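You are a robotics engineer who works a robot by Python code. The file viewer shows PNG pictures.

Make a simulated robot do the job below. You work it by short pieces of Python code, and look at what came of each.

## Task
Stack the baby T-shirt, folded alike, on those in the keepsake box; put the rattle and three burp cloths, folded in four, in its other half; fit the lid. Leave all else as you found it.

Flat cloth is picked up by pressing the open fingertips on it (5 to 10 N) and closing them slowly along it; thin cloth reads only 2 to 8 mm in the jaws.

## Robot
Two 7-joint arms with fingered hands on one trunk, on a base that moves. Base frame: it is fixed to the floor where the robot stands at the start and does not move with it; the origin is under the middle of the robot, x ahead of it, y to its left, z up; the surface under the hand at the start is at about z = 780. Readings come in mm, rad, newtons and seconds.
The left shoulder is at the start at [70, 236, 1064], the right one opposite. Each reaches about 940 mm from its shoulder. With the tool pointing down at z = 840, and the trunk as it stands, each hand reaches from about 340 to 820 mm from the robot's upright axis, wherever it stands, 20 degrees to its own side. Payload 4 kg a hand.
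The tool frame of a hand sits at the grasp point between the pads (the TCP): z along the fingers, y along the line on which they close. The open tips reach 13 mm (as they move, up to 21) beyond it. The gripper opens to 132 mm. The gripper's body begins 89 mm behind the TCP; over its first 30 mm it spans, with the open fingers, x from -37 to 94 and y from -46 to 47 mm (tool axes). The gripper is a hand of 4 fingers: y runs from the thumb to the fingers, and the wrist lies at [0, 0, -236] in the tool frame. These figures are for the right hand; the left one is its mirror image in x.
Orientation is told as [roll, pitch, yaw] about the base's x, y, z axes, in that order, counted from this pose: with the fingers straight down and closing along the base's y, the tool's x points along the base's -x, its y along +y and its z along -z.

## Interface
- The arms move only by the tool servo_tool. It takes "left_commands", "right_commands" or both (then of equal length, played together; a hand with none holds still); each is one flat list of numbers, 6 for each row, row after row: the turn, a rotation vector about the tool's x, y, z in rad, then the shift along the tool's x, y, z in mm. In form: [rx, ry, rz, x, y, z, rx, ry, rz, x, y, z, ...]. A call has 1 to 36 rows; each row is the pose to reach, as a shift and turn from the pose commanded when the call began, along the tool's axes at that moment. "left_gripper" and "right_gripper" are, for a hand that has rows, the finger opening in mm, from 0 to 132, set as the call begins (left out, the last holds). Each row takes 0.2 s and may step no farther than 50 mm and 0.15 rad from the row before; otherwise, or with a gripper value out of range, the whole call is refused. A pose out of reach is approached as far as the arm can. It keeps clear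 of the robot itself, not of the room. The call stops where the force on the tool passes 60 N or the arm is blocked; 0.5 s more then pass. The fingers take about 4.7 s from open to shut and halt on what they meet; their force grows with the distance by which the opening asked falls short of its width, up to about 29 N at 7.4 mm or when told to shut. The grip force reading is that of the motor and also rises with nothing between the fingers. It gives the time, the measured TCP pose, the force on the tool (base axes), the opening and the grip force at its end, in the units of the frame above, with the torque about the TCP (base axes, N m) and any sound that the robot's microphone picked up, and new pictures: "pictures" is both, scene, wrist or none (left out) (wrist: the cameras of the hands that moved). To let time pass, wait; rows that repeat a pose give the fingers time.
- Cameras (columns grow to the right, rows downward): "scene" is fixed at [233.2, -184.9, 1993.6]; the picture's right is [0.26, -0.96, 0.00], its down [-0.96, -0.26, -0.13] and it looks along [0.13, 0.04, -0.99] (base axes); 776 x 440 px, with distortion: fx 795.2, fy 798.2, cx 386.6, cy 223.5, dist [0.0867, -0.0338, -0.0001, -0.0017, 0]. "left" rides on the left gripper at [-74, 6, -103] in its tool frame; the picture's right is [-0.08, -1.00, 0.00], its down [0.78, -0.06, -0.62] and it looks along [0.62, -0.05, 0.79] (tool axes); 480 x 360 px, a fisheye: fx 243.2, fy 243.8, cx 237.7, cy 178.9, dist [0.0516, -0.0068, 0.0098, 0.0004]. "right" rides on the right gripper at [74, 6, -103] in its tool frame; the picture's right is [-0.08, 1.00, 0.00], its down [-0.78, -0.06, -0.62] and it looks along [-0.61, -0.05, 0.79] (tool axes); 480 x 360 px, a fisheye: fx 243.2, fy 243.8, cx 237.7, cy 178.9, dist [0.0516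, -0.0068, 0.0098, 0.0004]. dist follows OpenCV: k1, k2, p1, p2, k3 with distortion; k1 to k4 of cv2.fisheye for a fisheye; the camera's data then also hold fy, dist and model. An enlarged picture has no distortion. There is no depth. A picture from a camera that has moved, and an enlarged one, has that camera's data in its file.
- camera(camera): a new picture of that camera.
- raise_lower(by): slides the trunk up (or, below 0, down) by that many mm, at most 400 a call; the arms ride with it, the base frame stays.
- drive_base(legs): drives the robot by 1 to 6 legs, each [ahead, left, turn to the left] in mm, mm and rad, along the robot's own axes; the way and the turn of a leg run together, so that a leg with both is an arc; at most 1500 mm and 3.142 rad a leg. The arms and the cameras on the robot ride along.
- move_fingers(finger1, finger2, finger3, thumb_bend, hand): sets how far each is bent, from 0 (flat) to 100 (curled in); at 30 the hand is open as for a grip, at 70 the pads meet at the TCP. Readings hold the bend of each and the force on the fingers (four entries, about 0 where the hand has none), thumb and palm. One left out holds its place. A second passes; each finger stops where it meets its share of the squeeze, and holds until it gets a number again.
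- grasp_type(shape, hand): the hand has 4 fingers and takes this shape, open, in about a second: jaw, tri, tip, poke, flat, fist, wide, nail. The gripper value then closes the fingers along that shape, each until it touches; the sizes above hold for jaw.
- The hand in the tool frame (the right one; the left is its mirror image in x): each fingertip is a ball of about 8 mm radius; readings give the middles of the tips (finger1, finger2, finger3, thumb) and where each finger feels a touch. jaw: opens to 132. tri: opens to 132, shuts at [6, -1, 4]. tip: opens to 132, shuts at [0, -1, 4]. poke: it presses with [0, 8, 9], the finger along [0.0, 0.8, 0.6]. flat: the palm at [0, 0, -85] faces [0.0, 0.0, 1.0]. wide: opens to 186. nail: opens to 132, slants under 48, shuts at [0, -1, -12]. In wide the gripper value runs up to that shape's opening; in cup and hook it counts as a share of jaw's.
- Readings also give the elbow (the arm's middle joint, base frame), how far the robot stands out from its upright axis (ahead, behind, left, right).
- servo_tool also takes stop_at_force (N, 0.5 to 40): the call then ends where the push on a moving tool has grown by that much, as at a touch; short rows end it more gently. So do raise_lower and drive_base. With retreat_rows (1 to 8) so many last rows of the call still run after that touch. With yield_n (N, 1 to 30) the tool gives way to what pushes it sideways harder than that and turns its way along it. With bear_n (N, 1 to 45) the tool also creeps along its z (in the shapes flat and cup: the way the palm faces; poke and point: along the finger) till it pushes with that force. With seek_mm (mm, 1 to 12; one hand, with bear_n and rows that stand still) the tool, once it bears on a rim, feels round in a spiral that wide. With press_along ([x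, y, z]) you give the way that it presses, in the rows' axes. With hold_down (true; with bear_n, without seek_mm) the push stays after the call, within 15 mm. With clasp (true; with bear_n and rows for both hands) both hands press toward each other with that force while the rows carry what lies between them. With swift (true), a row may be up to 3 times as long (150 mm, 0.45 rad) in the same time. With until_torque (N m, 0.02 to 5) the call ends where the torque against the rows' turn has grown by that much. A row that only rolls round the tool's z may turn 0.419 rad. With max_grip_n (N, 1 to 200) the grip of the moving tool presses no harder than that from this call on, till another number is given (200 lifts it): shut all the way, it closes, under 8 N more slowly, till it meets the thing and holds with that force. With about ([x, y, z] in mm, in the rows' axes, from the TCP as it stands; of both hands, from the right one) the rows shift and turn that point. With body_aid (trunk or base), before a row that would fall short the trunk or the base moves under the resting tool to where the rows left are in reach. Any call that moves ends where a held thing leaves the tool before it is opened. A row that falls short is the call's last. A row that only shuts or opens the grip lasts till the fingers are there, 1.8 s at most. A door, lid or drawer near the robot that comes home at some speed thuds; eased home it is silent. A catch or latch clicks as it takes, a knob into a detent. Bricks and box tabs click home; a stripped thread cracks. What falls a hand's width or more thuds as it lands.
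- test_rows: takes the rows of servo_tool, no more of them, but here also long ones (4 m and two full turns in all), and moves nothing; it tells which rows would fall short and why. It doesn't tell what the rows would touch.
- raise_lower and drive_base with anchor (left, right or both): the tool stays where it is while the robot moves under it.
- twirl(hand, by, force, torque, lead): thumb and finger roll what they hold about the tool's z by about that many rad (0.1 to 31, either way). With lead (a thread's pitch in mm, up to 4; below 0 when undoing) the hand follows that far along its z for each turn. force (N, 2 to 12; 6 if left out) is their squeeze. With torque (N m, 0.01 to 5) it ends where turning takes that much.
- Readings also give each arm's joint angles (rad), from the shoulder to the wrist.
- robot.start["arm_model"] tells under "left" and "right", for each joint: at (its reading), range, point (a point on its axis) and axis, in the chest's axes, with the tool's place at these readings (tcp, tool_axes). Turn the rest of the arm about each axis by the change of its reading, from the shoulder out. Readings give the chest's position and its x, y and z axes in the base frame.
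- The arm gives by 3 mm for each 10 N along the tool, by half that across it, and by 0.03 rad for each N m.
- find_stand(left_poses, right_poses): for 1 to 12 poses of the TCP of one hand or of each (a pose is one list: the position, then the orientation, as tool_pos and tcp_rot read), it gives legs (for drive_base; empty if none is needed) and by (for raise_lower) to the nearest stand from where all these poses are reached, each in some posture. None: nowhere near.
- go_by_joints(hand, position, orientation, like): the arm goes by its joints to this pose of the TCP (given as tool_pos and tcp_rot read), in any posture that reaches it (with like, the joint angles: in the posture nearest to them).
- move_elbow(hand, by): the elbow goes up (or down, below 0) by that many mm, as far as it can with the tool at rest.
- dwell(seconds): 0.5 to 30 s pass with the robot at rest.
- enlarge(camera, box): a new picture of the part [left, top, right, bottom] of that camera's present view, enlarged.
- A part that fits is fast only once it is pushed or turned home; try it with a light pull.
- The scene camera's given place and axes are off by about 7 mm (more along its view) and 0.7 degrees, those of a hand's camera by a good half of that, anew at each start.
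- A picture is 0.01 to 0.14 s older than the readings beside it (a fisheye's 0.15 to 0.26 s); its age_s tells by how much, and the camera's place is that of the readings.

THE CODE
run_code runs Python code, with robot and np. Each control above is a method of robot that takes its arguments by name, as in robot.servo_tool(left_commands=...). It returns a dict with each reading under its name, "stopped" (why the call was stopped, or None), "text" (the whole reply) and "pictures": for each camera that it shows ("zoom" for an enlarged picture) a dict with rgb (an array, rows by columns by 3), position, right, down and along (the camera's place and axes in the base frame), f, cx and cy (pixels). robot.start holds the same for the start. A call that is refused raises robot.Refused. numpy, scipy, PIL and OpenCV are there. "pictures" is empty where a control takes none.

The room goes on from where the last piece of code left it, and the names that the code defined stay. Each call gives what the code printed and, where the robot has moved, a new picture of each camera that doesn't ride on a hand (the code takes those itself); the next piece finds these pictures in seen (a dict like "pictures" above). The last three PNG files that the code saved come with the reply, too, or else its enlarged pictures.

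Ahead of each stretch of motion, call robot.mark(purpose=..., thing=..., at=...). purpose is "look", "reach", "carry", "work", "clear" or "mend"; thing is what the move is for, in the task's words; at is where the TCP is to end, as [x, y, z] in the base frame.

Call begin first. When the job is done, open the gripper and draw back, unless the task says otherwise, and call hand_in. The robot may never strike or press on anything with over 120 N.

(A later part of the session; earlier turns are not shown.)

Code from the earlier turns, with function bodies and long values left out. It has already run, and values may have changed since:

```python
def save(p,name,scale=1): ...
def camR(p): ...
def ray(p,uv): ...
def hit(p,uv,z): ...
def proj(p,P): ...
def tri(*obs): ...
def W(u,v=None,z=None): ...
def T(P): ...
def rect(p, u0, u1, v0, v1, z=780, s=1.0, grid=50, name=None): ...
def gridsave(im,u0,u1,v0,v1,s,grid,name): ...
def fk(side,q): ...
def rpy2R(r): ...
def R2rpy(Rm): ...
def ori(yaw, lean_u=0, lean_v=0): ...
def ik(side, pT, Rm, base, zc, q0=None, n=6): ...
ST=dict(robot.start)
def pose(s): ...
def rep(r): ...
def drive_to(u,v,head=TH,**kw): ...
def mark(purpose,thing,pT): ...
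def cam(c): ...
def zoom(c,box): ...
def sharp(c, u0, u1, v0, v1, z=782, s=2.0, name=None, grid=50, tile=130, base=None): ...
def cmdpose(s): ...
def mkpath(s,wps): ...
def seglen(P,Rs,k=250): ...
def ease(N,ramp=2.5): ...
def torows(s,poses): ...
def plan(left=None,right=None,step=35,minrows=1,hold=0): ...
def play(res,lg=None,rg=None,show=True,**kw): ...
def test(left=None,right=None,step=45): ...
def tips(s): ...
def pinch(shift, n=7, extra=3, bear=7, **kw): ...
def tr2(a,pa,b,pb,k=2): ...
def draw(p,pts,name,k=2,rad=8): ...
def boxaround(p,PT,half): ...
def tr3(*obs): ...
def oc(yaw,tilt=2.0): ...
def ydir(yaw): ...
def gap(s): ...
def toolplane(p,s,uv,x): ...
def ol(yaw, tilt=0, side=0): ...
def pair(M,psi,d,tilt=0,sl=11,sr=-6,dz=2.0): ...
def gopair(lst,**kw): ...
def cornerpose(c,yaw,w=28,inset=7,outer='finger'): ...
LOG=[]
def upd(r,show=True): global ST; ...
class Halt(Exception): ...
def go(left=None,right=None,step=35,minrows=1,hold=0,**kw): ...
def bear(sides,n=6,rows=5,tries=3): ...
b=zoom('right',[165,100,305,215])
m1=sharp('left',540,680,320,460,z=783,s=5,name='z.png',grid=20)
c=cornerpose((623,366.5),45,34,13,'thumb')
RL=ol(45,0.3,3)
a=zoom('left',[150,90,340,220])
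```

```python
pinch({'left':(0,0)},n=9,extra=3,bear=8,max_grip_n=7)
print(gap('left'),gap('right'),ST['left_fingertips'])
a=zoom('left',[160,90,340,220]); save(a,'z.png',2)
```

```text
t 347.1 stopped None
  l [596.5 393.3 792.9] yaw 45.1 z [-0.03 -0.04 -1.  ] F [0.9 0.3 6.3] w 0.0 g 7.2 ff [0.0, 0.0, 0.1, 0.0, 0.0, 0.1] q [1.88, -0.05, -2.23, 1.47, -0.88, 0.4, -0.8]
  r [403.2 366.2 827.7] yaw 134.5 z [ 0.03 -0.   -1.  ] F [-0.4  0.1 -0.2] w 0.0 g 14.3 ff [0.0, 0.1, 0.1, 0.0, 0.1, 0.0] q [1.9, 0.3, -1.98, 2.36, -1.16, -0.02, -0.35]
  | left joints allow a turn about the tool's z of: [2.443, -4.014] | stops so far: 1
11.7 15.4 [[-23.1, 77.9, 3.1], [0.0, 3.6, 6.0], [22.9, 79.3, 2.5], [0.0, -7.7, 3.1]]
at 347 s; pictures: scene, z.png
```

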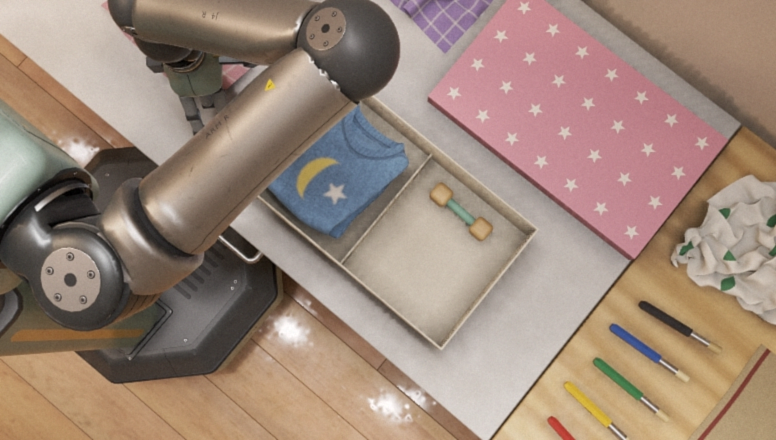

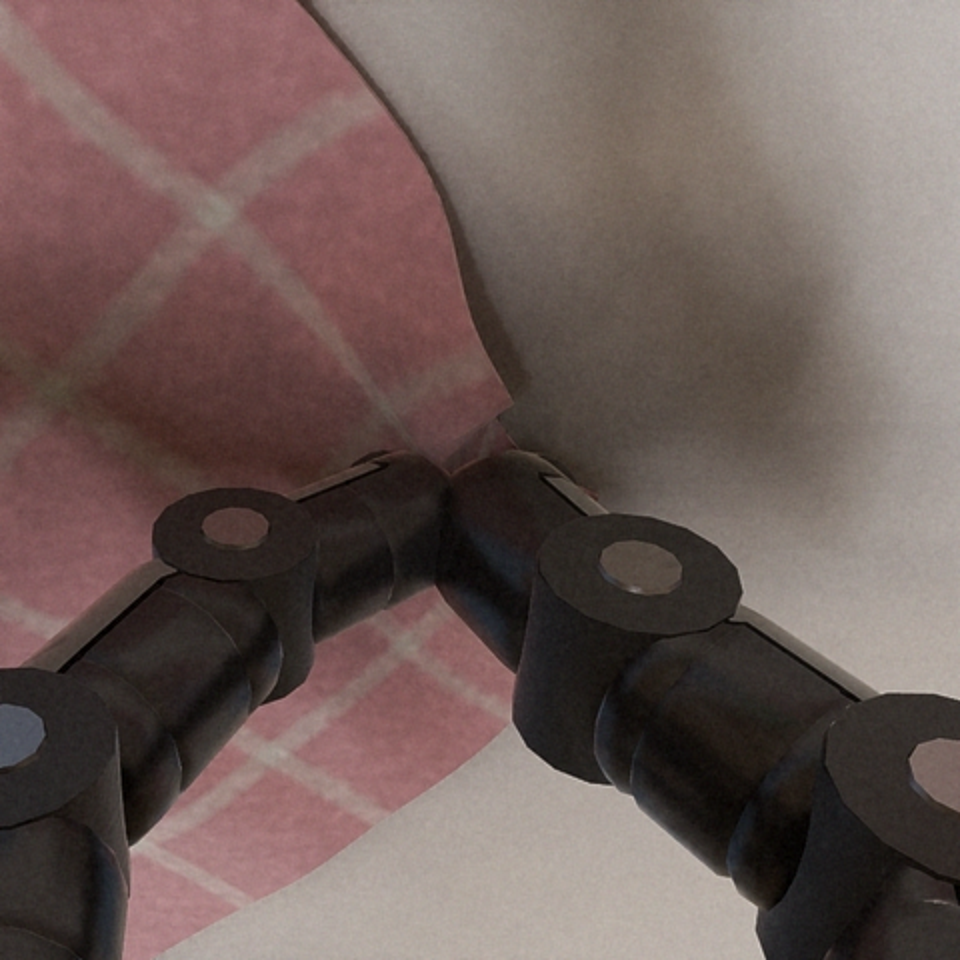

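```python
RL=ol(3,0.3,0)
mark('mend','burp cloth (pink)',(600,398,822))
go(left=[((597,394,808),ol(42,0.3,3)),((600,398,822),RL)],step=14,show=True)
m1=sharp('left',540,680,320,460,z=783,s=5,name='z.png',grid=20)
save(m1['p'],'l.png',2)
```

```text
t 350.8 stopped None
  l [599.  398.9 820.9] yaw 3.0 z [-0.    0.01 -1.  ] F [-0.3  0.4 -0.2] w 0.0 g 2.7 ff [0.0, 0.1, 0.1, 0.0, 0.0, 0.0] q [1.97, -0.08, -2.25, 1.5, -0.88, 0.44, -1.49]
  r [403.3 366.2 827.6] yaw 134.5 z [ 0.03 -0.   -1.  ] F [0.1 0.2 0. ] w 0.0 g 14.0 ff [0.0, 0.1, 0.0, 0.0, 0.0, 0.0] q [1.9, 0.3, -1.98, 2.36, -1.15, -0.02, -0.35]
  | left joints allow a turn about the tool's z of: [1.745, -4.712] | stops so far: 1
at 352 s; pictures: scene, z.png, l.png
```

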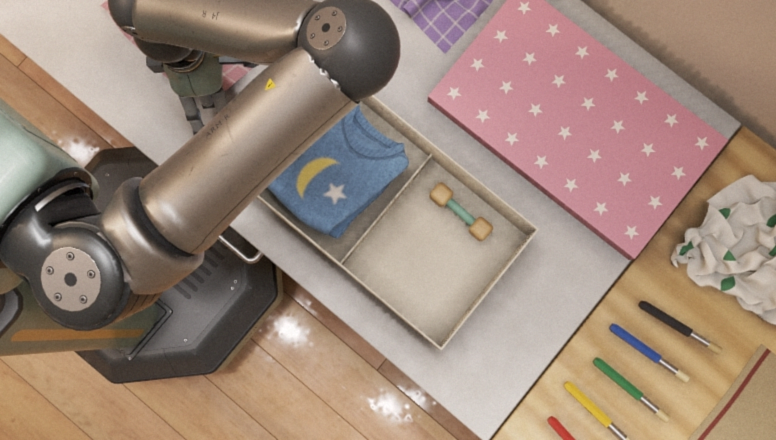

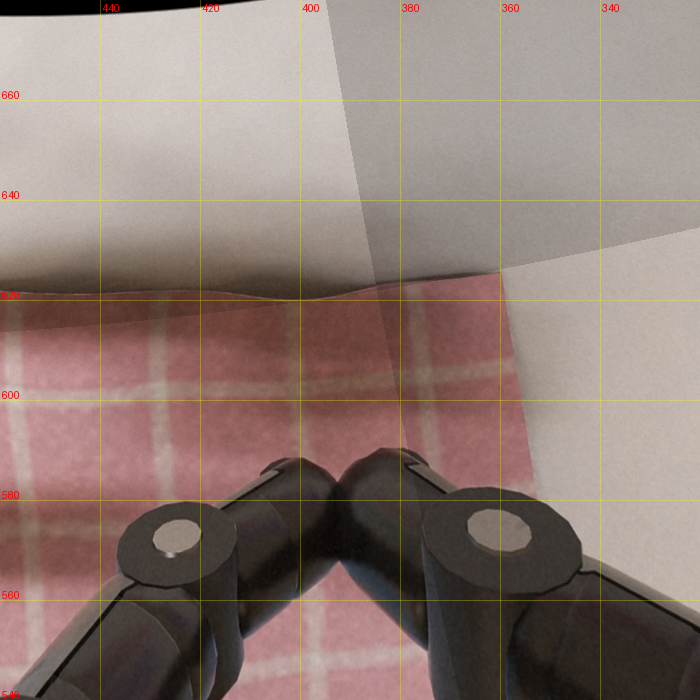

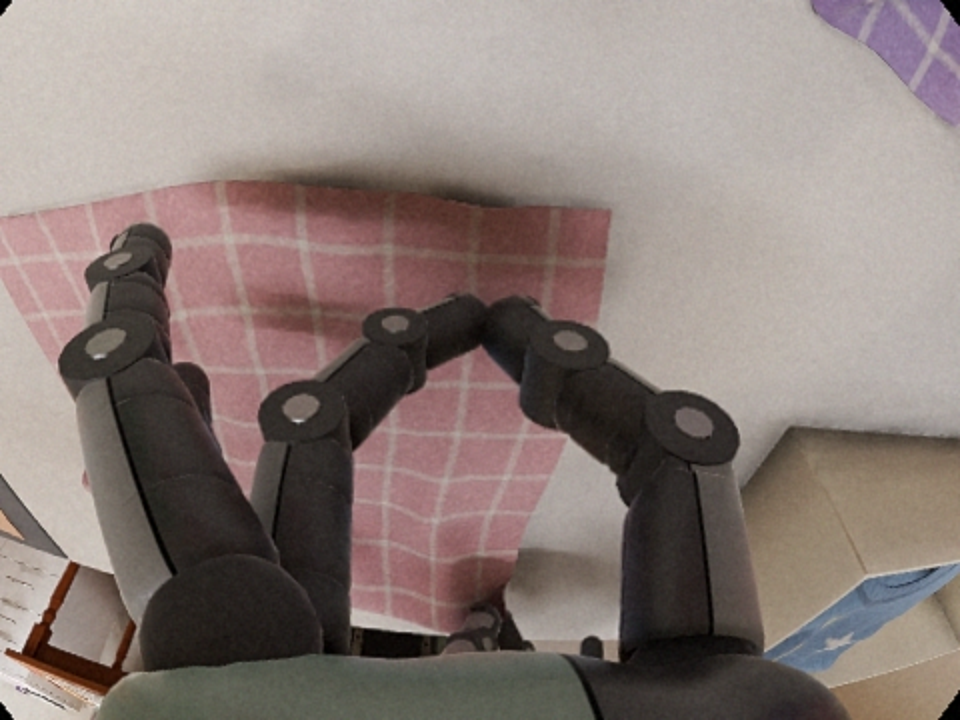

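```python
c=np.array([602,391.5]); RL=ol(0,0.3,0)
mark('mend','burp cloth (pink)',(c[0],c[1],792))
go(left=[((c[0],c[1],812),RL),((c[0],c[1],796),RL)],lg=35,step=8,minrows=8,show=False,max_grip_n=14)
bear(['left'],8)
print(tips('left'),ST['left_touch'],ST['left_fingertips'])
pinch({'left':(0,0)},n=8,extra=3,bear=8)
print(gap('left'),gap('right'),ST['left_fingertips'])
a=zoom('left',[160,90,340,220]); save(a,'z.png',2)
```

```text
t 354.7 stopped None
  l [602.2 390.9 792. ] yaw 0.2 z [ 0.  0. -1.] F [-1.1  0.7  8.6] w 35.9 g 0.1 ff [0.1, 0.0, 0.1, 0.1, 0.1, 0.1] q [1.88, -0.1, -2.24, 1.44, -0.91, 0.39, -1.58]
  r [403.  366.2 827.6] yaw 134.5 z [ 0.03 -0.   -1.  ] F [ 0.3  0.1 -0.4] w 0.0 g 13.7 ff [0.0, 0.0, 0.0, 0.0, 0.0, 0.0] q [1.9, 0.3, -1.98, 2.36, -1.15, -0.02, -0.35]
  | left joints allow a turn about the tool's z of: [1.571, -4.887] | stops so far: 1
[[624.66 493.28 804.1 ]
 [602.49 416.32 786.9 ]
 [578.67 490.75 801.9 ]
 [602.54 363.62 788.9 ]] [None, None, None, [-5.4, -28.7, 14.9]] [[-22.8, 102.3, -12.1], [-0.4, 25.4, 5.1], [23.2, 99.9, -9.9], [-0.3, -27.3, 3.1]]
t 358.9 stopped None
  l [602.5 390.9 791.7] yaw 0.2 z [ 0. -0. -1.] F [ 0.3 -0.3  8.2] w 3.1 g 13.8 ff [0.0, 0.0, 0.1, 0.0, 0.0, 0.0] q [1.88, -0.09, -2.24, 1.44, -0.91, 0.39, -1.58]
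  r [403.  366.1 827.8] yaw 134.5 z [ 0.03 -0.   -1.  ] F [-0.   0.3 -0.4] w 0.0 g 13.9 ff [0.1, 0.0, 0.0, 0.0, 0.0, 0.0] q [1.9, 0.3, -1.98, 2.36, -1.15, -0.02, -0.35]
  | left joints allow a turn about the tool's z of: [1.571, -4.887] | stops so far: 1
17.8 15.4 [[-23.2, 78.2, 4.0], [-0.1, 6.3, 4.0], [23.3, 78.1, 4.0], [0.0, -11.5, 3.4]]
at 359 s; pictures: scene, z.png
```

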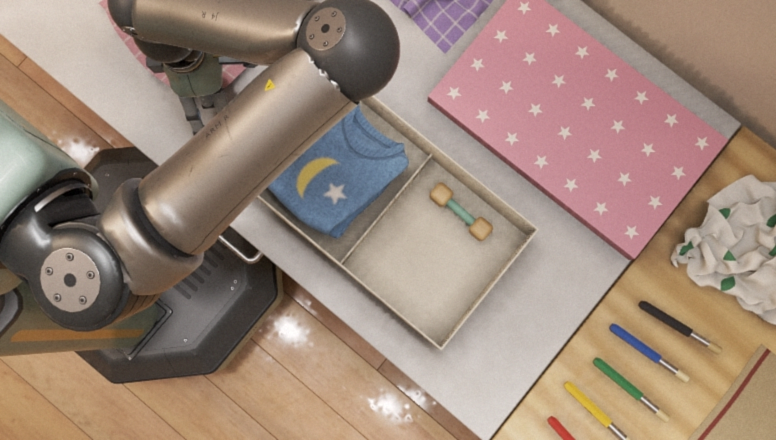

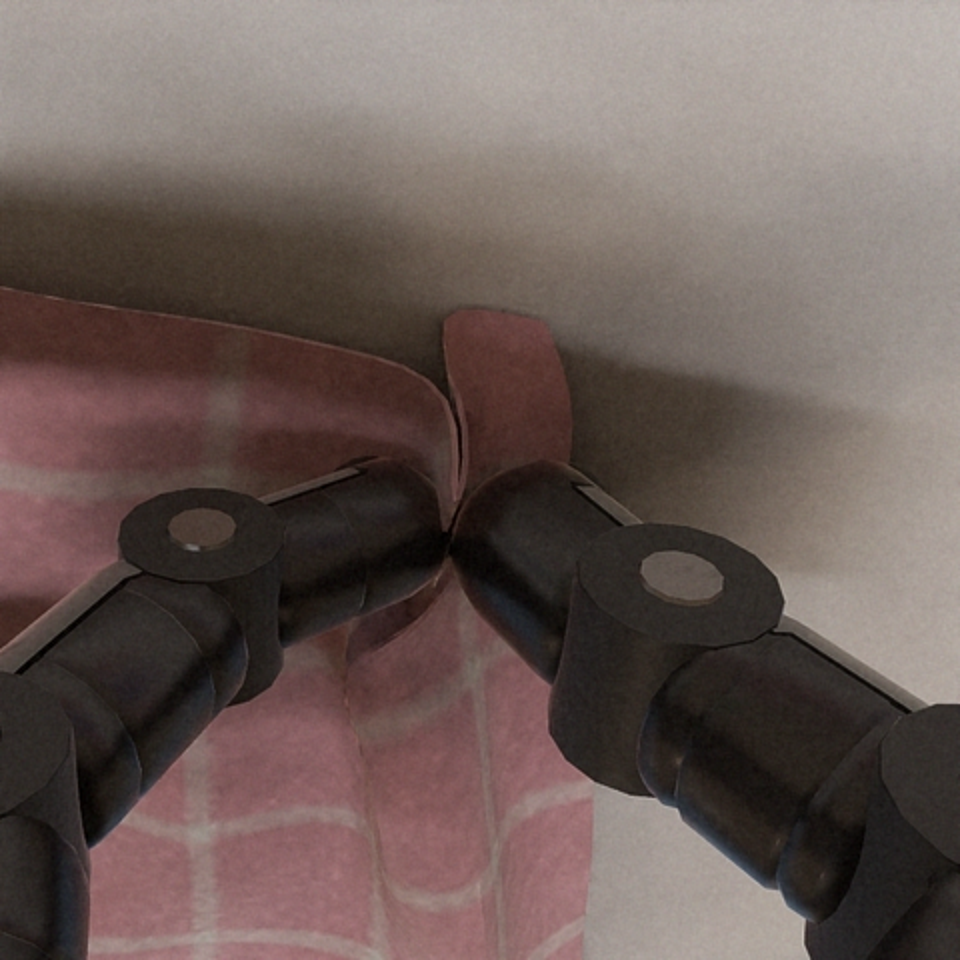

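```python
RL=ol(0,0,3); RR=ori(140,-2,0)
lw=[((606,391,840),ol(0,0,1)),((620,392,940),RL),((630,385,1044),RL)]
rw=[((404,372,852),ori(136,-2,0)),((410,386,945),RR),((419,385,1050),RR)]
test(left=lw,right=rw)
mark('work','burp cloth (pink)',(525,385,1046))
go(left=lw,right=rw,step=26,hold=2)
print(gap('left'),gap('right'))
L=cam('left'); Rr=cam('right'); save(L,'l.png',2); save(Rr,'r.png',2)
```

```text
every row is in reach
left fingertips at the last pose, as now bent (base frame): [[783.0, 156.0, 1039.0], [733.0, 100.0, 1039.0], [741.0, 175.0, 1041.0], [726.0, 84.0, 1040.0]]
right fingertips at the last pose, as now bent (base frame): [[479.0, 127.0, 1044.0], [532.0, 178.0, 1044.0], [453.0, 165.0, 1045.0], [546.0, 185.0, 1046.0]]
t 364.6 stopped None
  l [ 629.7  382.8 1043.3] yaw -0.2 z [-0.05  0.01 -1.  ] F [-0.2  0.6 -0.4] w 2.9 g 14.1 ff [0.0, 0.0, 0.1, 0.0, 0.0, 0.1] q [2.3, -0.18, -2.21, 1.19, -1.15, 0.98, -1.83]
  r [ 418.   384.9 1049.6] yaw 140.5 z [ 0.04  0.   -1.  ] F [ 0.1  0.2 -0.4] w 0.0 g 13.8 ff [0.0, 0.0, 0.1, 0.1, 0.0, 0.1] q [2.39, 0.4, -1.69, 2.26, -1.22, 0.66, -0.52]
  | left joints allow a turn about the tool's z of: [1.571, -5.061] | right joints allow a turn about the tool's z of: [3.491, -2.443] | stops so far: 1
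17.8 15.4
at 365 s; pictures: scene, l.png, r.png
```

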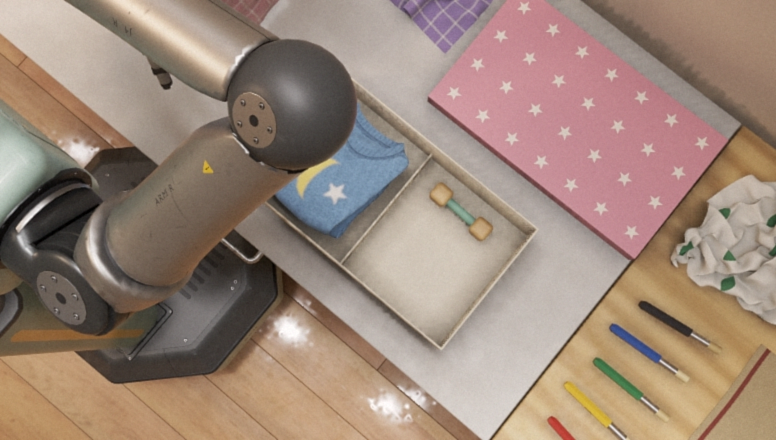

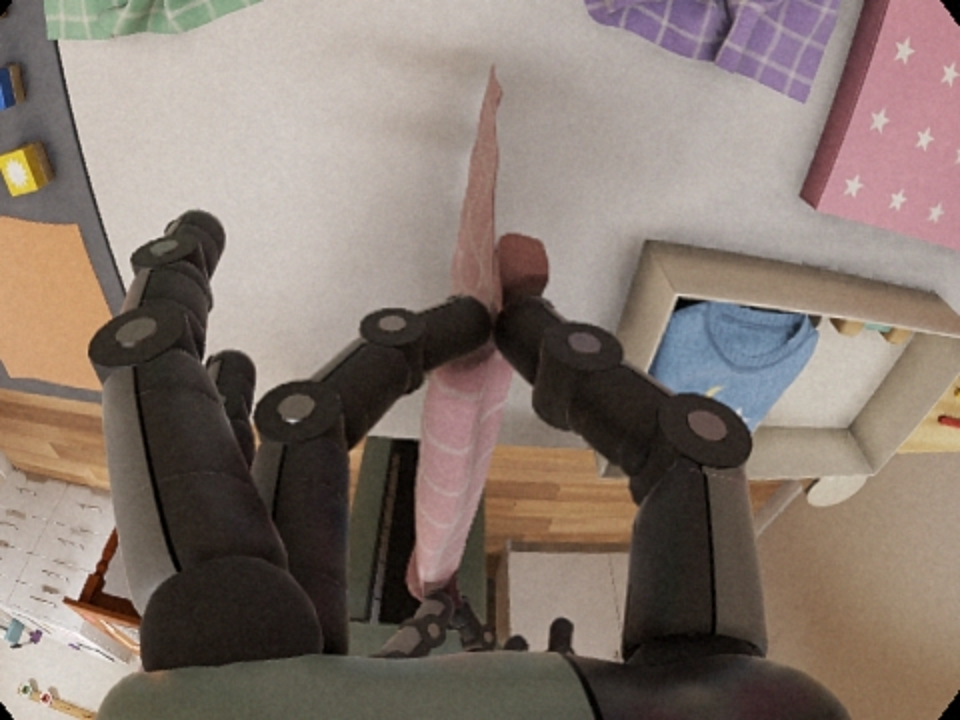

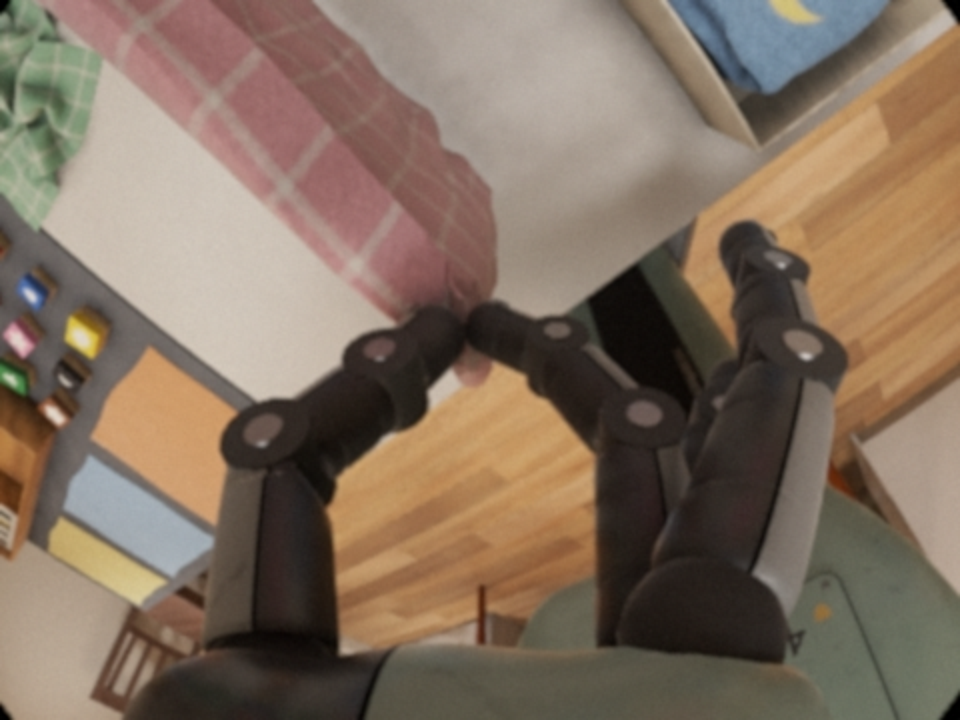

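```python
def two(v,z,uL=630,uR=418,dv=0): return ((uL,v+dv,z),RL),((uR,v,z+6),RR)
pts=[(392,1022),(425,1002),(480,950),(540,893)]
lw=[two(*p)[0] for p in pts]; rw=[two(*p)[1] for p in pts]
mark('work','burp cloth (pink)',(525,540,895))
go(left=lw,right=rw,step=20,hold=1)
print(gap('left'),gap('right'))
m1=sharp('left',350,700,330,620,z=783,s=2.6,name='l.png',grid=50)
m2=sharp('right',350,700,330,620,z=783,s=2.6,name='r.png',grid=50)
save(m1['p'],'z.png',2)
```

```text
t 368.7 stopped None
  l [628.3 540.8 893.5] yaw 0.3 z [-0.06 -0.   -1.  ] F [-0.1  0.2 -0.3] w 2.9 g 14.1 ff [0.1, 0.0, 0.1, 0.0, 0.1, 0.0] q [2.08, 0.26, -2.24, 1.6, -1.04, 0.53, -1.84]
  r [419.1 539.3 899. ] yaw 139.8 z [ 0.04 -0.01 -1.  ] F [ 0.   0.  -0.3] w 0.0 g 13.9 ff [0.0, 0.1, 0.1, 0.0, 0.0, 0.0] q [2.1, -0.14, -1.84, 1.94, -1.08, 0.33, -0.34]
  | left joints allow a turn about the tool's z of: [1.222, -4.887] | right joints allow a turn about the tool's z of: [3.316, -2.618] | stops so far: 1
18.7 15.4
at 371 s; pictures: scene, l.png, r.png, z.png
```

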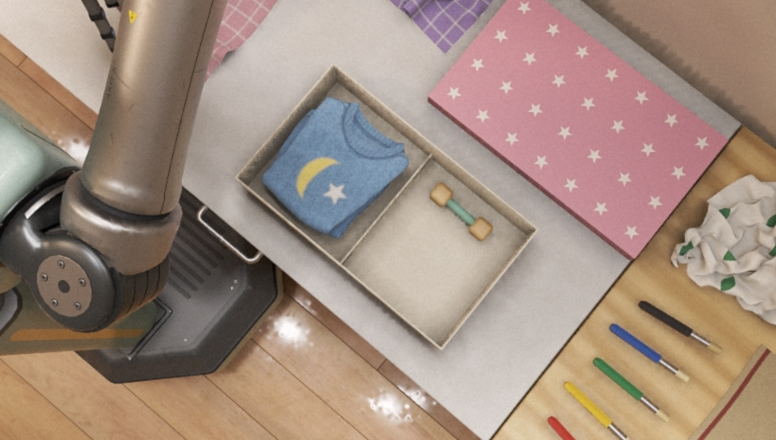

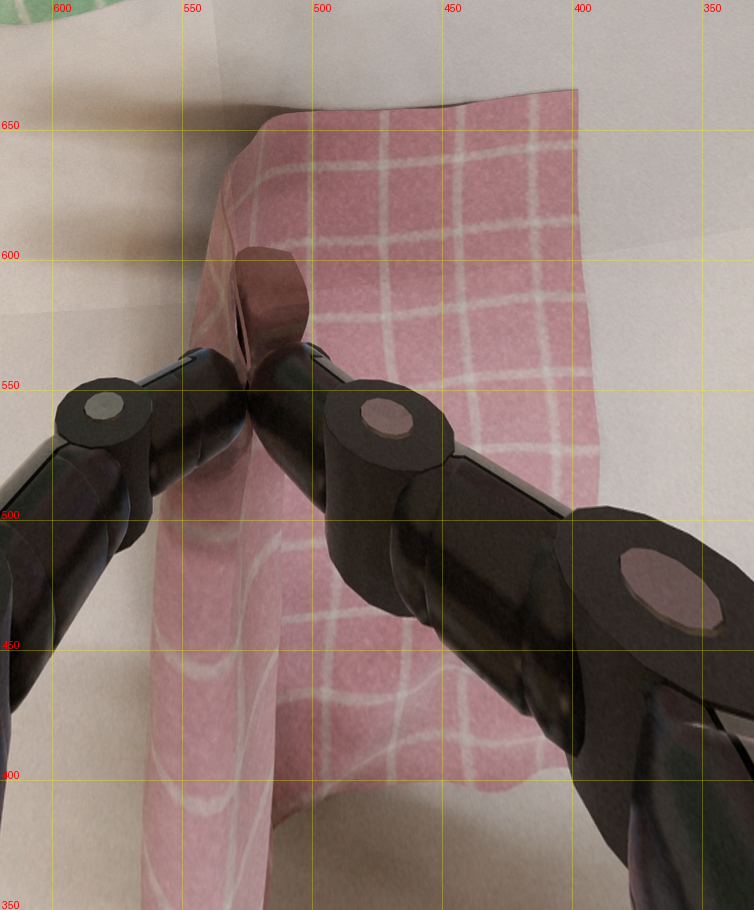

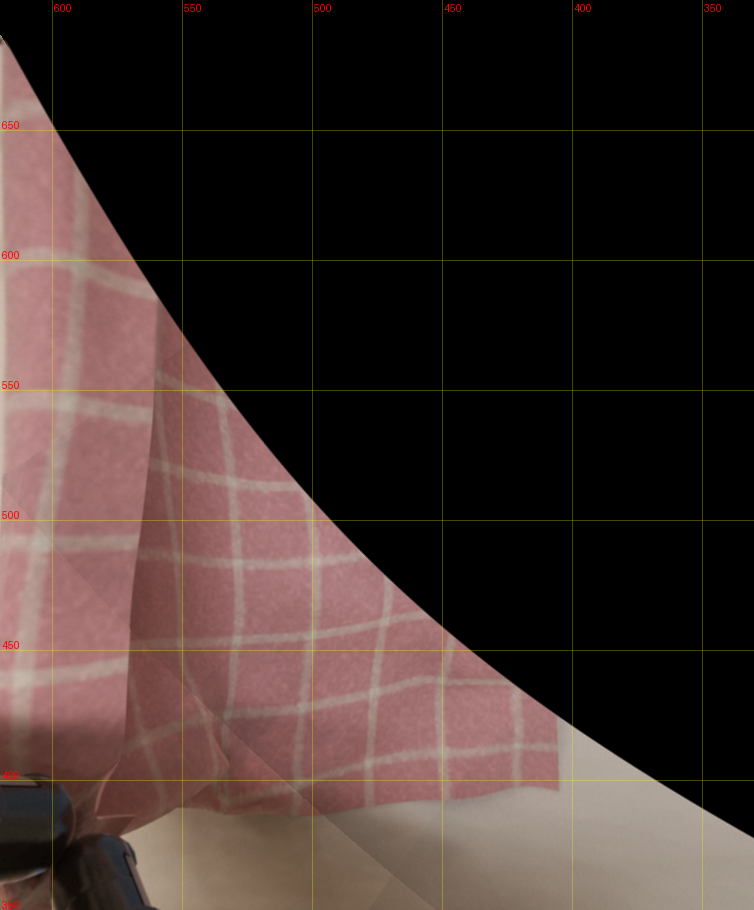

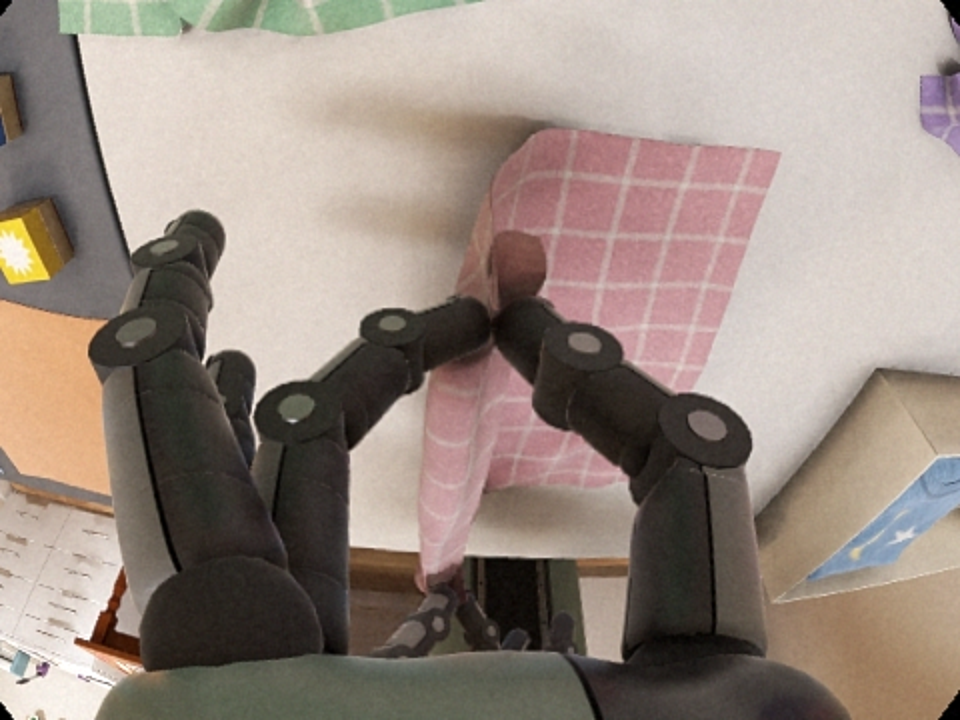

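```python
RL2=ol(0,4,3)
lw=[((632,505,872),RL),((635,470,847),ol(0,2,3)),((637,448,823),RL2),((637,442,810),RL2)]
rw=[((420,505,878),RR),((421,470,852),RR),((422,448,828),RR),((423,442,814),RR)]
mark('work','burp cloth (pink)',(530,442,805))
go(left=lw,right=rw,step=16,hold=1)
print(gap('left'),gap('right'))
m1=sharp('left',350,700,350,600,z=786,s=2.6,name='l.png',grid=50)
m2=sharp('right',350,560,350,600,z=786,s=3.5,name='r.png',grid=50)
save(m1['p'],'z.png',2)
```

```text
t 374.6 stopped None
  l [636.9 442.3 810.3] yaw -0.3 z [-0.05  0.07 -1.  ] F [-0.5  0.6 -0.4] w 2.6 g 14.1 ff [0.1, 0.0, 0.0, 0.0, 0.1, 0.0] q [1.88, -0.07, -2.26, 1.3, -1.03, 0.51, -1.77]
  r [422.9 442.8 813.2] yaw 139.7 z [ 0.04  0.   -1.  ] F [ 0.6  0.5 -0.1] w 0.0 g 13.9 ff [0.0, 0.0, 0.1, 0.0, 0.0, 0.0] q [1.96, 0.04, -2.06, 2.15, -0.99, 0.05, -0.4]
  | left joints allow a turn about the tool's z of: [1.396, -4.887] | right joints allow a turn about the tool's z of: [3.491, -2.618] | stops so far: 1
17.6 15.4
at 375 s; pictures: scene, l.png, r.png, z.png
```

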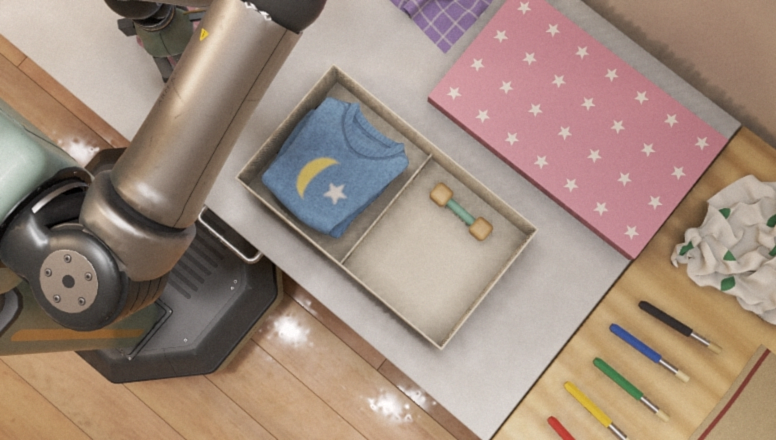

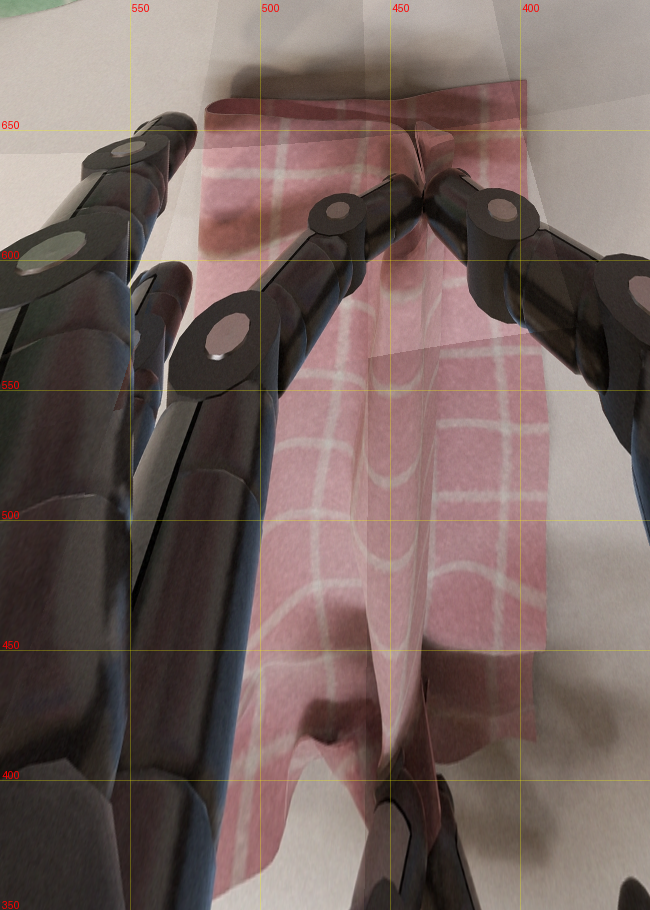

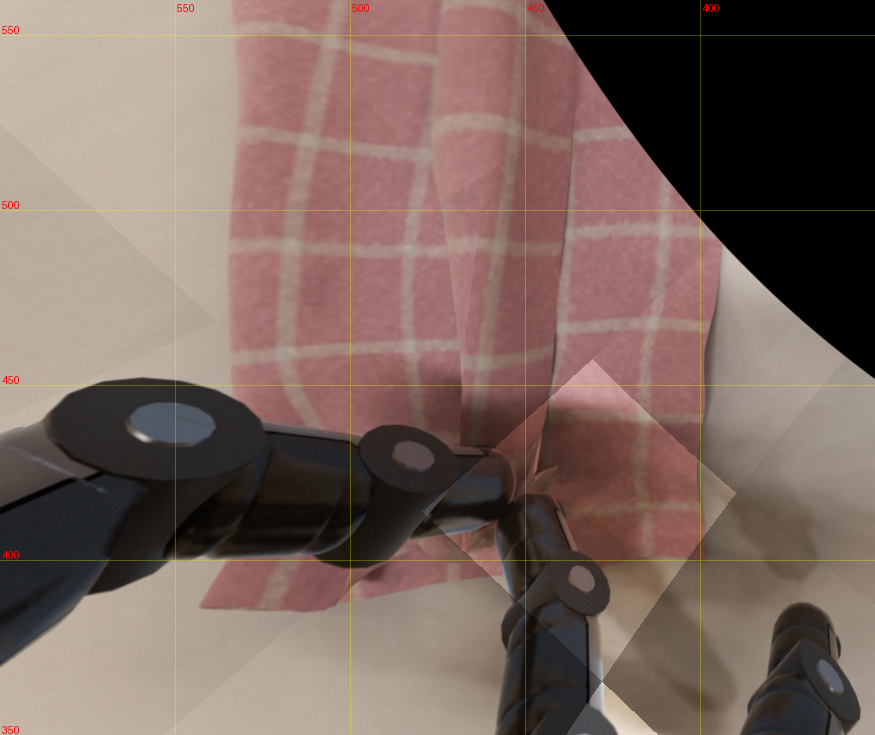

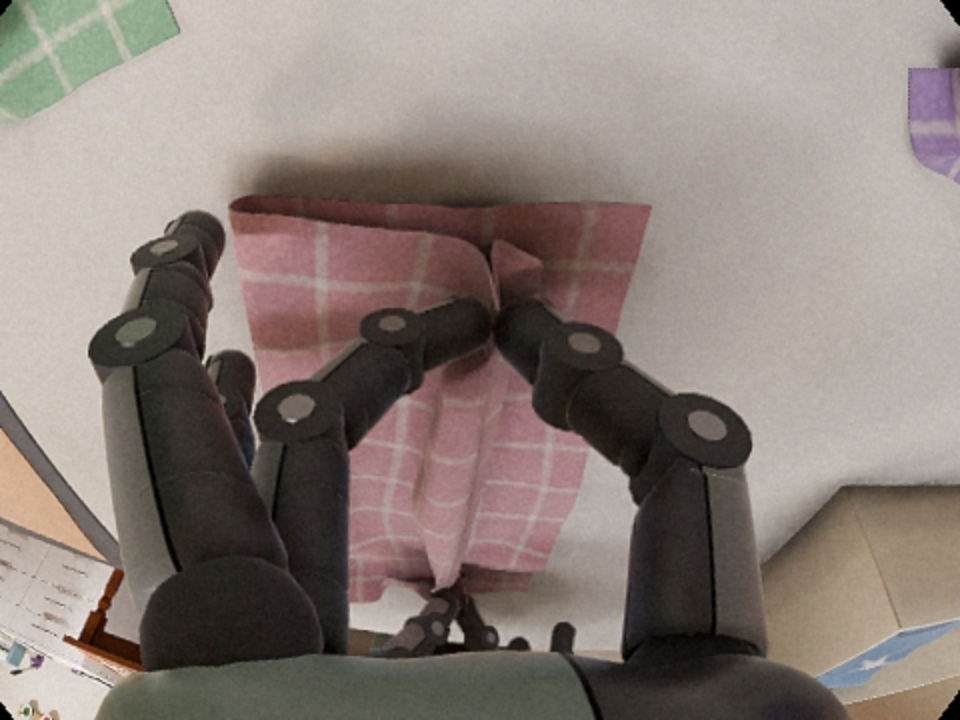

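```python
RR2=ori(150,-2,5)
lw=[((638,450,805),RL2),((638,459,800),RL2),((638,448,799),RL2),((638,436,799),RL2)]
rw=[((422,450,808),ori(143,-2,3)),((422,458,802),RR2),((422,445,801),RR2),((422,431,801),RR2)]
go(left=lw,right=rw,step=6,hold=1)
print(gap('left'),gap('right'))
m1=sharp('left',350,700,350,600,z=786,s=2.6,name='l.png',grid=50)
m2=sharp('right',350,560,350,600,z=786,s=3.5,name='r.png',grid=50)
save(m1['p'],'z.png',2)
```

```text
t 378.6 stopped None
  l [638.1 436.4 798.4] yaw -0.2 z [-0.06  0.07 -1.  ] F [-1.1  0.3 -0.5] w 2.6 g 13.9 ff [0.0, 0.1, 0.1, 0.0, 0.0, 0.0] q [1.83, -0.08, -2.23, 1.25, -1.08, 0.48, -1.81]
  r [422.2 431.2 801.5] yaw 150.2 z [ 0.04 -0.08 -1.  ] F [1.1 0.4 0.1] w 0.0 g 13.9 ff [0.1, 0.1, 0.0, 0.0, 0.1, 0.1] q [1.96, -0.03, -2.09, 2.11, -1.02, 0.09, -0.57]
  | left joints allow a turn about the tool's z of: [1.396, -5.061] | right joints allow a turn about the tool's z of: [3.665, -2.443] | stops so far: 1
17.6 16.8
at 379 s; pictures: scene, l.png, r.png, z.png
```

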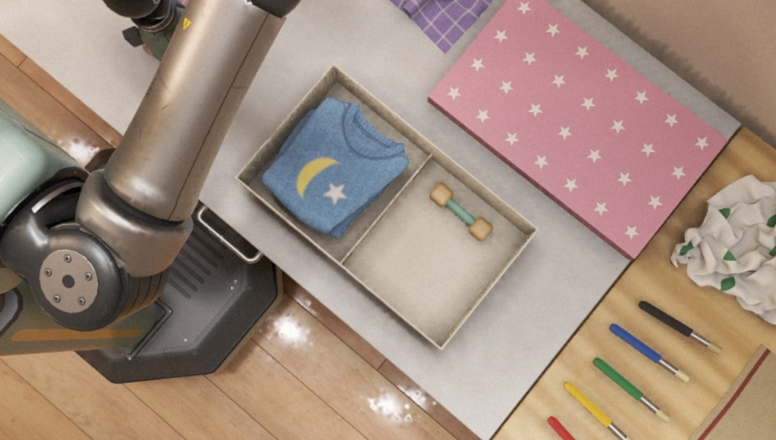

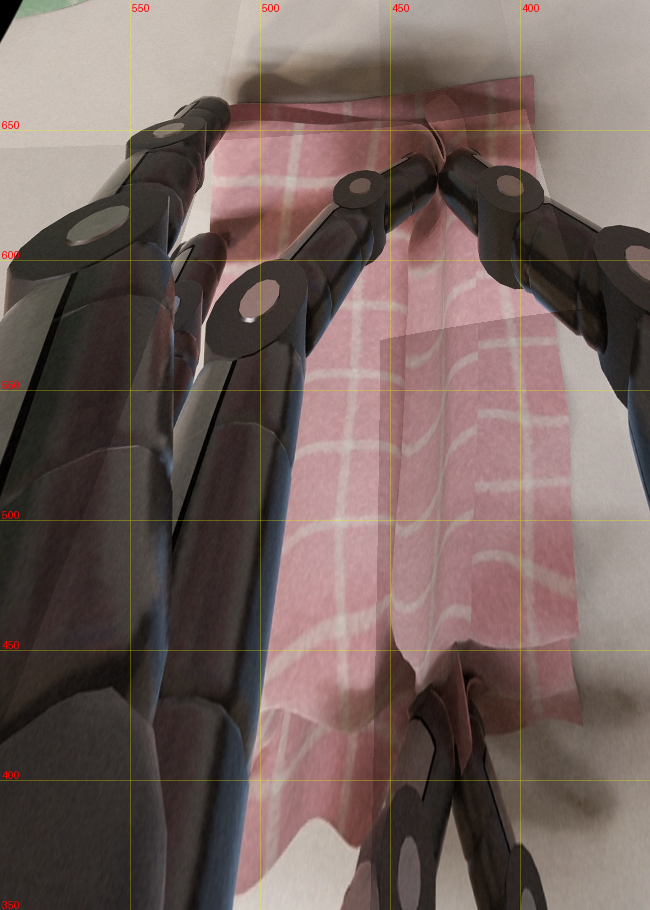

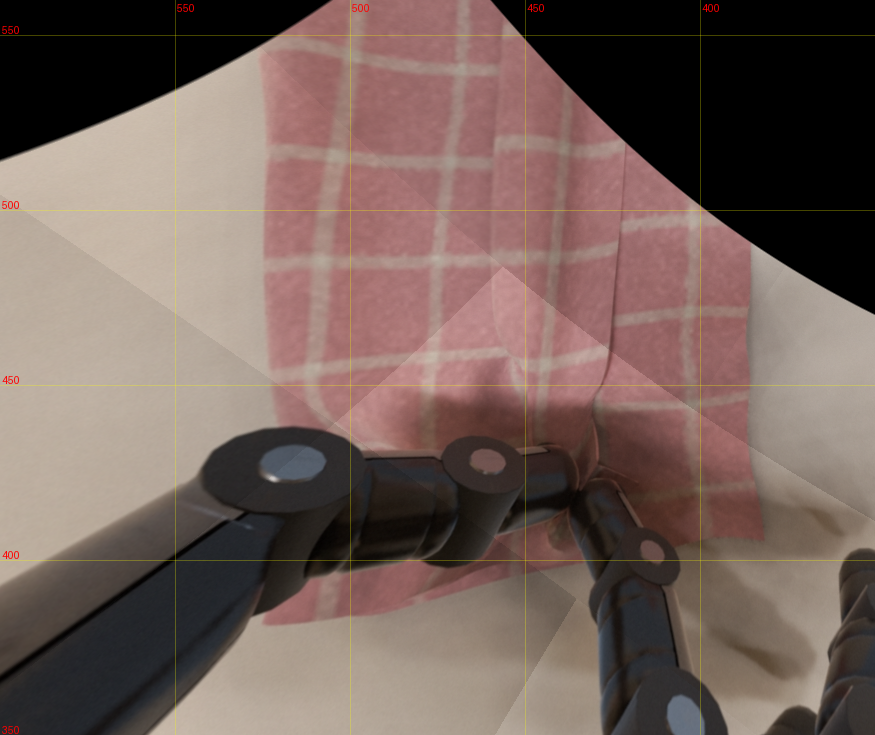

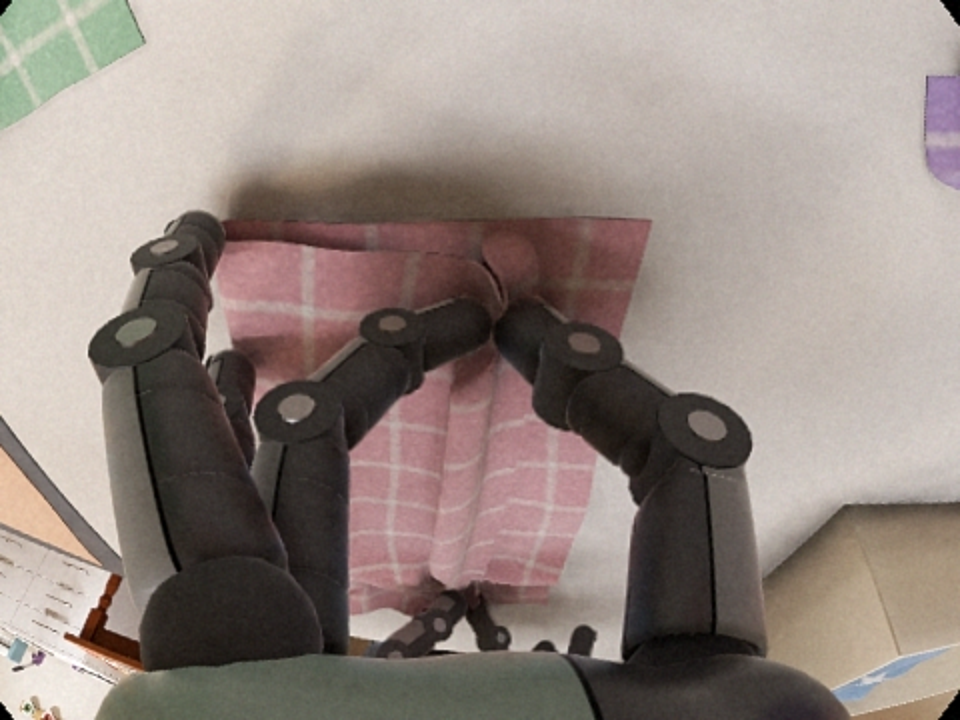

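```python
def spread(shift,w,n=6,extra=2,bear=3,**kw):
    a={}
    for s,d in shift.items():
        p,Rm=pose(s); dl=Rm.T@W(d[0],d[1],0); rows=[]
        for i in range(n+extra): rows+=[0,0,0]+[float(round(x*min(1,(i+1)/n),3)) for x in dl]
        a[s+'_commands']=rows; a[s+'_gripper']=w[s]
    return upd(robot.servo_tool(bear_n=bear,**a,**kw))
mark('work','burp cloth (pink)',(530,425,795))
go(left=[((638,436,795.5),ol(0,1.5,1))],right=[((422,431,797.5),ori(155,-1,1))],step=6,minrows=3,show=True)
spread({'left':(0,-11),'right':(-3,-8)},{'left':24,'right':18},n=4,extra=2,bear=3)
m1=sharp('left',350,700,350,600,z=786,s=2.6,name='l.png',grid=50)
m2=sharp('right',350,560,350,600,z=786,s=3.5,name='r.png',grid=50)
```

```text
t 380.0 stopped None
  l [637.8 436.1 795.7] yaw 0.2 z [-0.02  0.03 -1.  ] F [-2.1  0.3  0.7] w 2.6 g 13.7 ff [0.0, 0.0, 0.0, 0.1, 0.0, 0.1] q [1.83, -0.02, -2.2, 1.33, -1.04, 0.4, -1.77]
  r [422.2 430.8 798. ] yaw 154.8 z [ 0.01 -0.02 -1.  ] F [2.  0.4 1.2] w 0.0 g 14.2 ff [0.0, 0.0, 0.0, 0.0, 0.0, 0.1] q [1.95, 0.04, -2.11, 2.13, -0.97, 0.05, -0.69]
  | left joints allow a turn about the tool's z of: [1.396, -4.887] | right joints allow a turn about the tool's z of: [3.665, -2.443] | stops so far: 1
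t 381.6 stopped None
  l [638.2 424.8 792.7] yaw 0.2 z [-0.02  0.03 -1.  ] F [-0.2 -0.1 -0.1] w 24.6 g 0.2 ff [0.0, 0.0, 0.0, 0.0, 0.0, 0.0] q [1.82, -0.05, -2.2, 1.3, -1.04, 0.4, -1.76]
  r [418.8 423.1 796.4] yaw 154.8 z [ 0.01 -0.02 -1.  ] F [0.5 0.9 3.1] w 18.9 g 0.0 ff [0.0, 0.0, 0.0, 0.0, 0.0, 0.0] q [1.94, 0.05, -2.12, 2.16, -0.96, 0.04, -0.69]
  | left joints allow a turn about the tool's z of: [1.396, -4.887] | right joints allow a turn about the tool's z of: [3.665, -2.443] | stops so far: 1
at 382 s; pictures: scene, l.png, r.png
```

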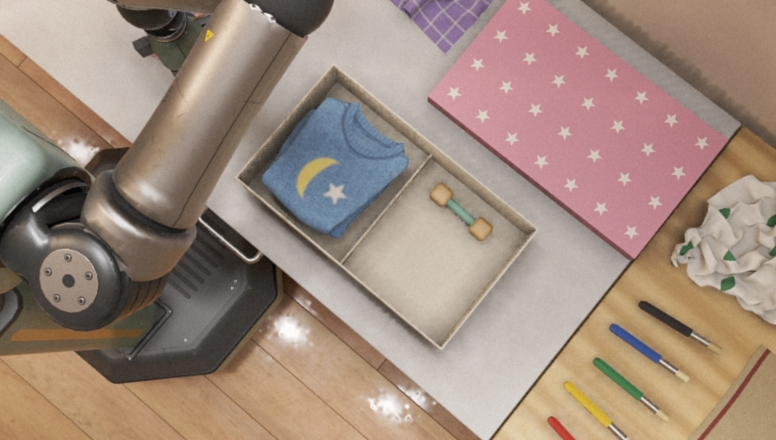

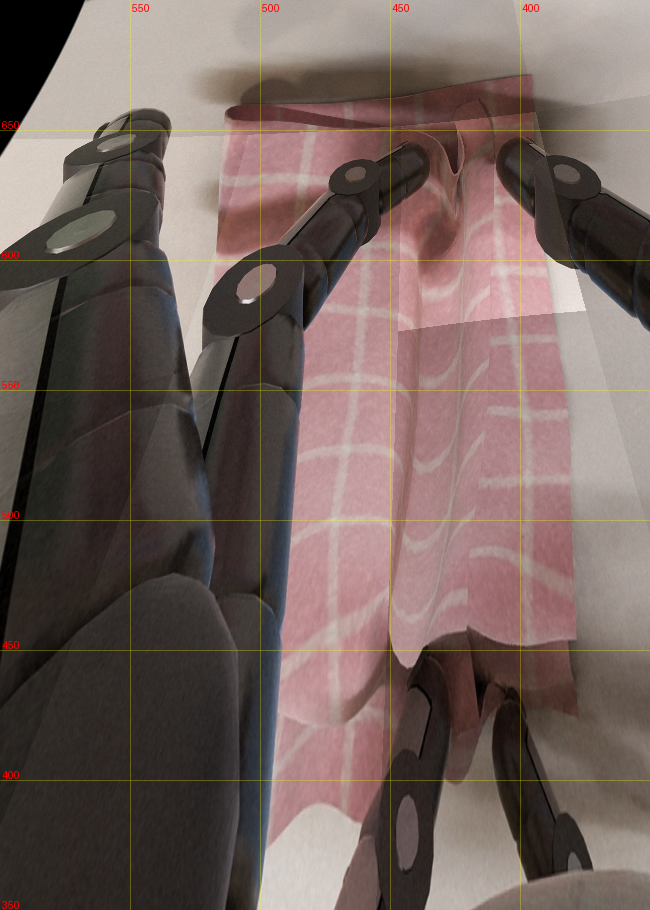

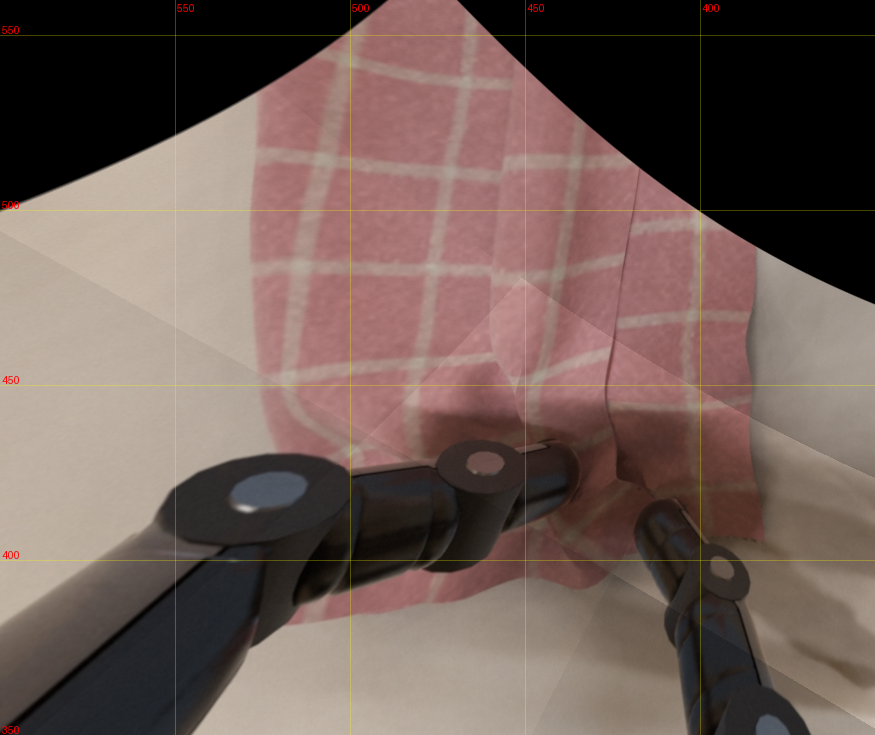

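```python
LL=ori(90,0.3,13); RRr=ori(90,0.3,-13)
lw=[((636,428,822),ol(4,1.5,1)),((590,480,836),ori(45,3,8)),((532,502,830),LL)]
rw=[((420,422,824),ori(153,-1,0)),((470,408,836),ori(122,-1,-7)),((532,418,832),RRr)]
test(left=lw+[((532,500,795),LL)],right=rw+[((532,426,797),RRr)])
```

```text
every row is in reach
left fingertips at the last pose, as now bent (base frame): [[607.0, 305.0, 800.0], [671.0, 247.0, 789.0], [588.0, 264.0, 812.0], [709.0, 230.0, 791.0]]
right fingertips at the last pose, as now bent (base frame): [[555.0, 191.0, 804.0], [644.0, 180.0, 792.0], [580.0, 230.0, 809.0], [677.0, 165.0, 794.0]]
at 382 s; pictures: scene
```

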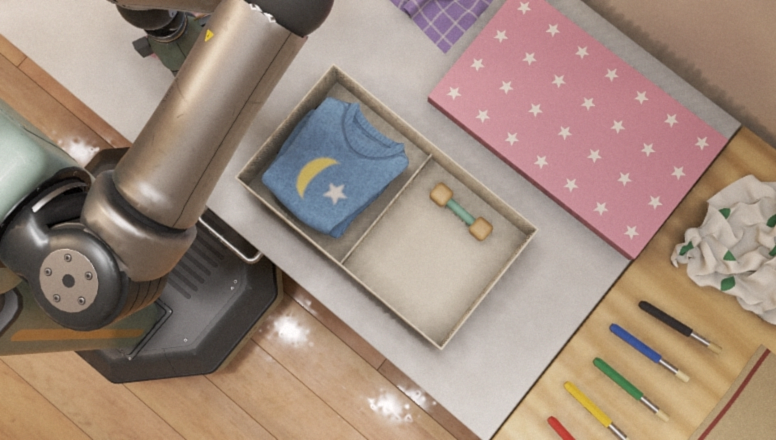

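```python
mark('reach','burp cloth (pink)',(532,460,795))
go(left=[((637,426,815),ol(1,1.5,1))],right=[((419,423,818),ori(154,-1,1))],step=14,minrows=3,show=False)
go(left=lw[1:],right=rw[1:],lg=36,rg=36,step=22)
m1=sharp('left',370,690,350,560,z=786,s=3,name='l.png',grid=50)
m2=sharp('right',370,690,350,560,z=786,s=3,name='r.png',grid=50)
save(m2['p'],'z.png',2)
```

```text
t 387.3 stopped None
  l [530.8 501.3 830.6] yaw 90.2 z [-0.01 -0.23 -0.97] F [ 0.1  0.3 -0.3] w 35.9 g 0.1 ff [0.0, 0.0, 0.1, 0.0, 0.0, 0.0] q [1.72, 0.58, -1.85, 2.0, -1.12, 0.07, -0.15]
  r [532.6 418.  832.1] yaw 89.9 z [-0.01  0.23 -0.97] F [-0.3  0.1 -0.5] w 36.1 g 0.0 ff [0.1, 0.0, 0.0, 0.0, 0.0, 0.1] q [1.87, 0.39, -2.03, 1.95, -0.93, 0.15, -0.01]
  | left joints allow a turn about the tool's z of: [2.967, -3.142] | right joints allow a turn about the tool's z of: [3.142, -3.142] | stops so far: 1
at 387 s; pictures: scene, l.png, r.png, z.png
```

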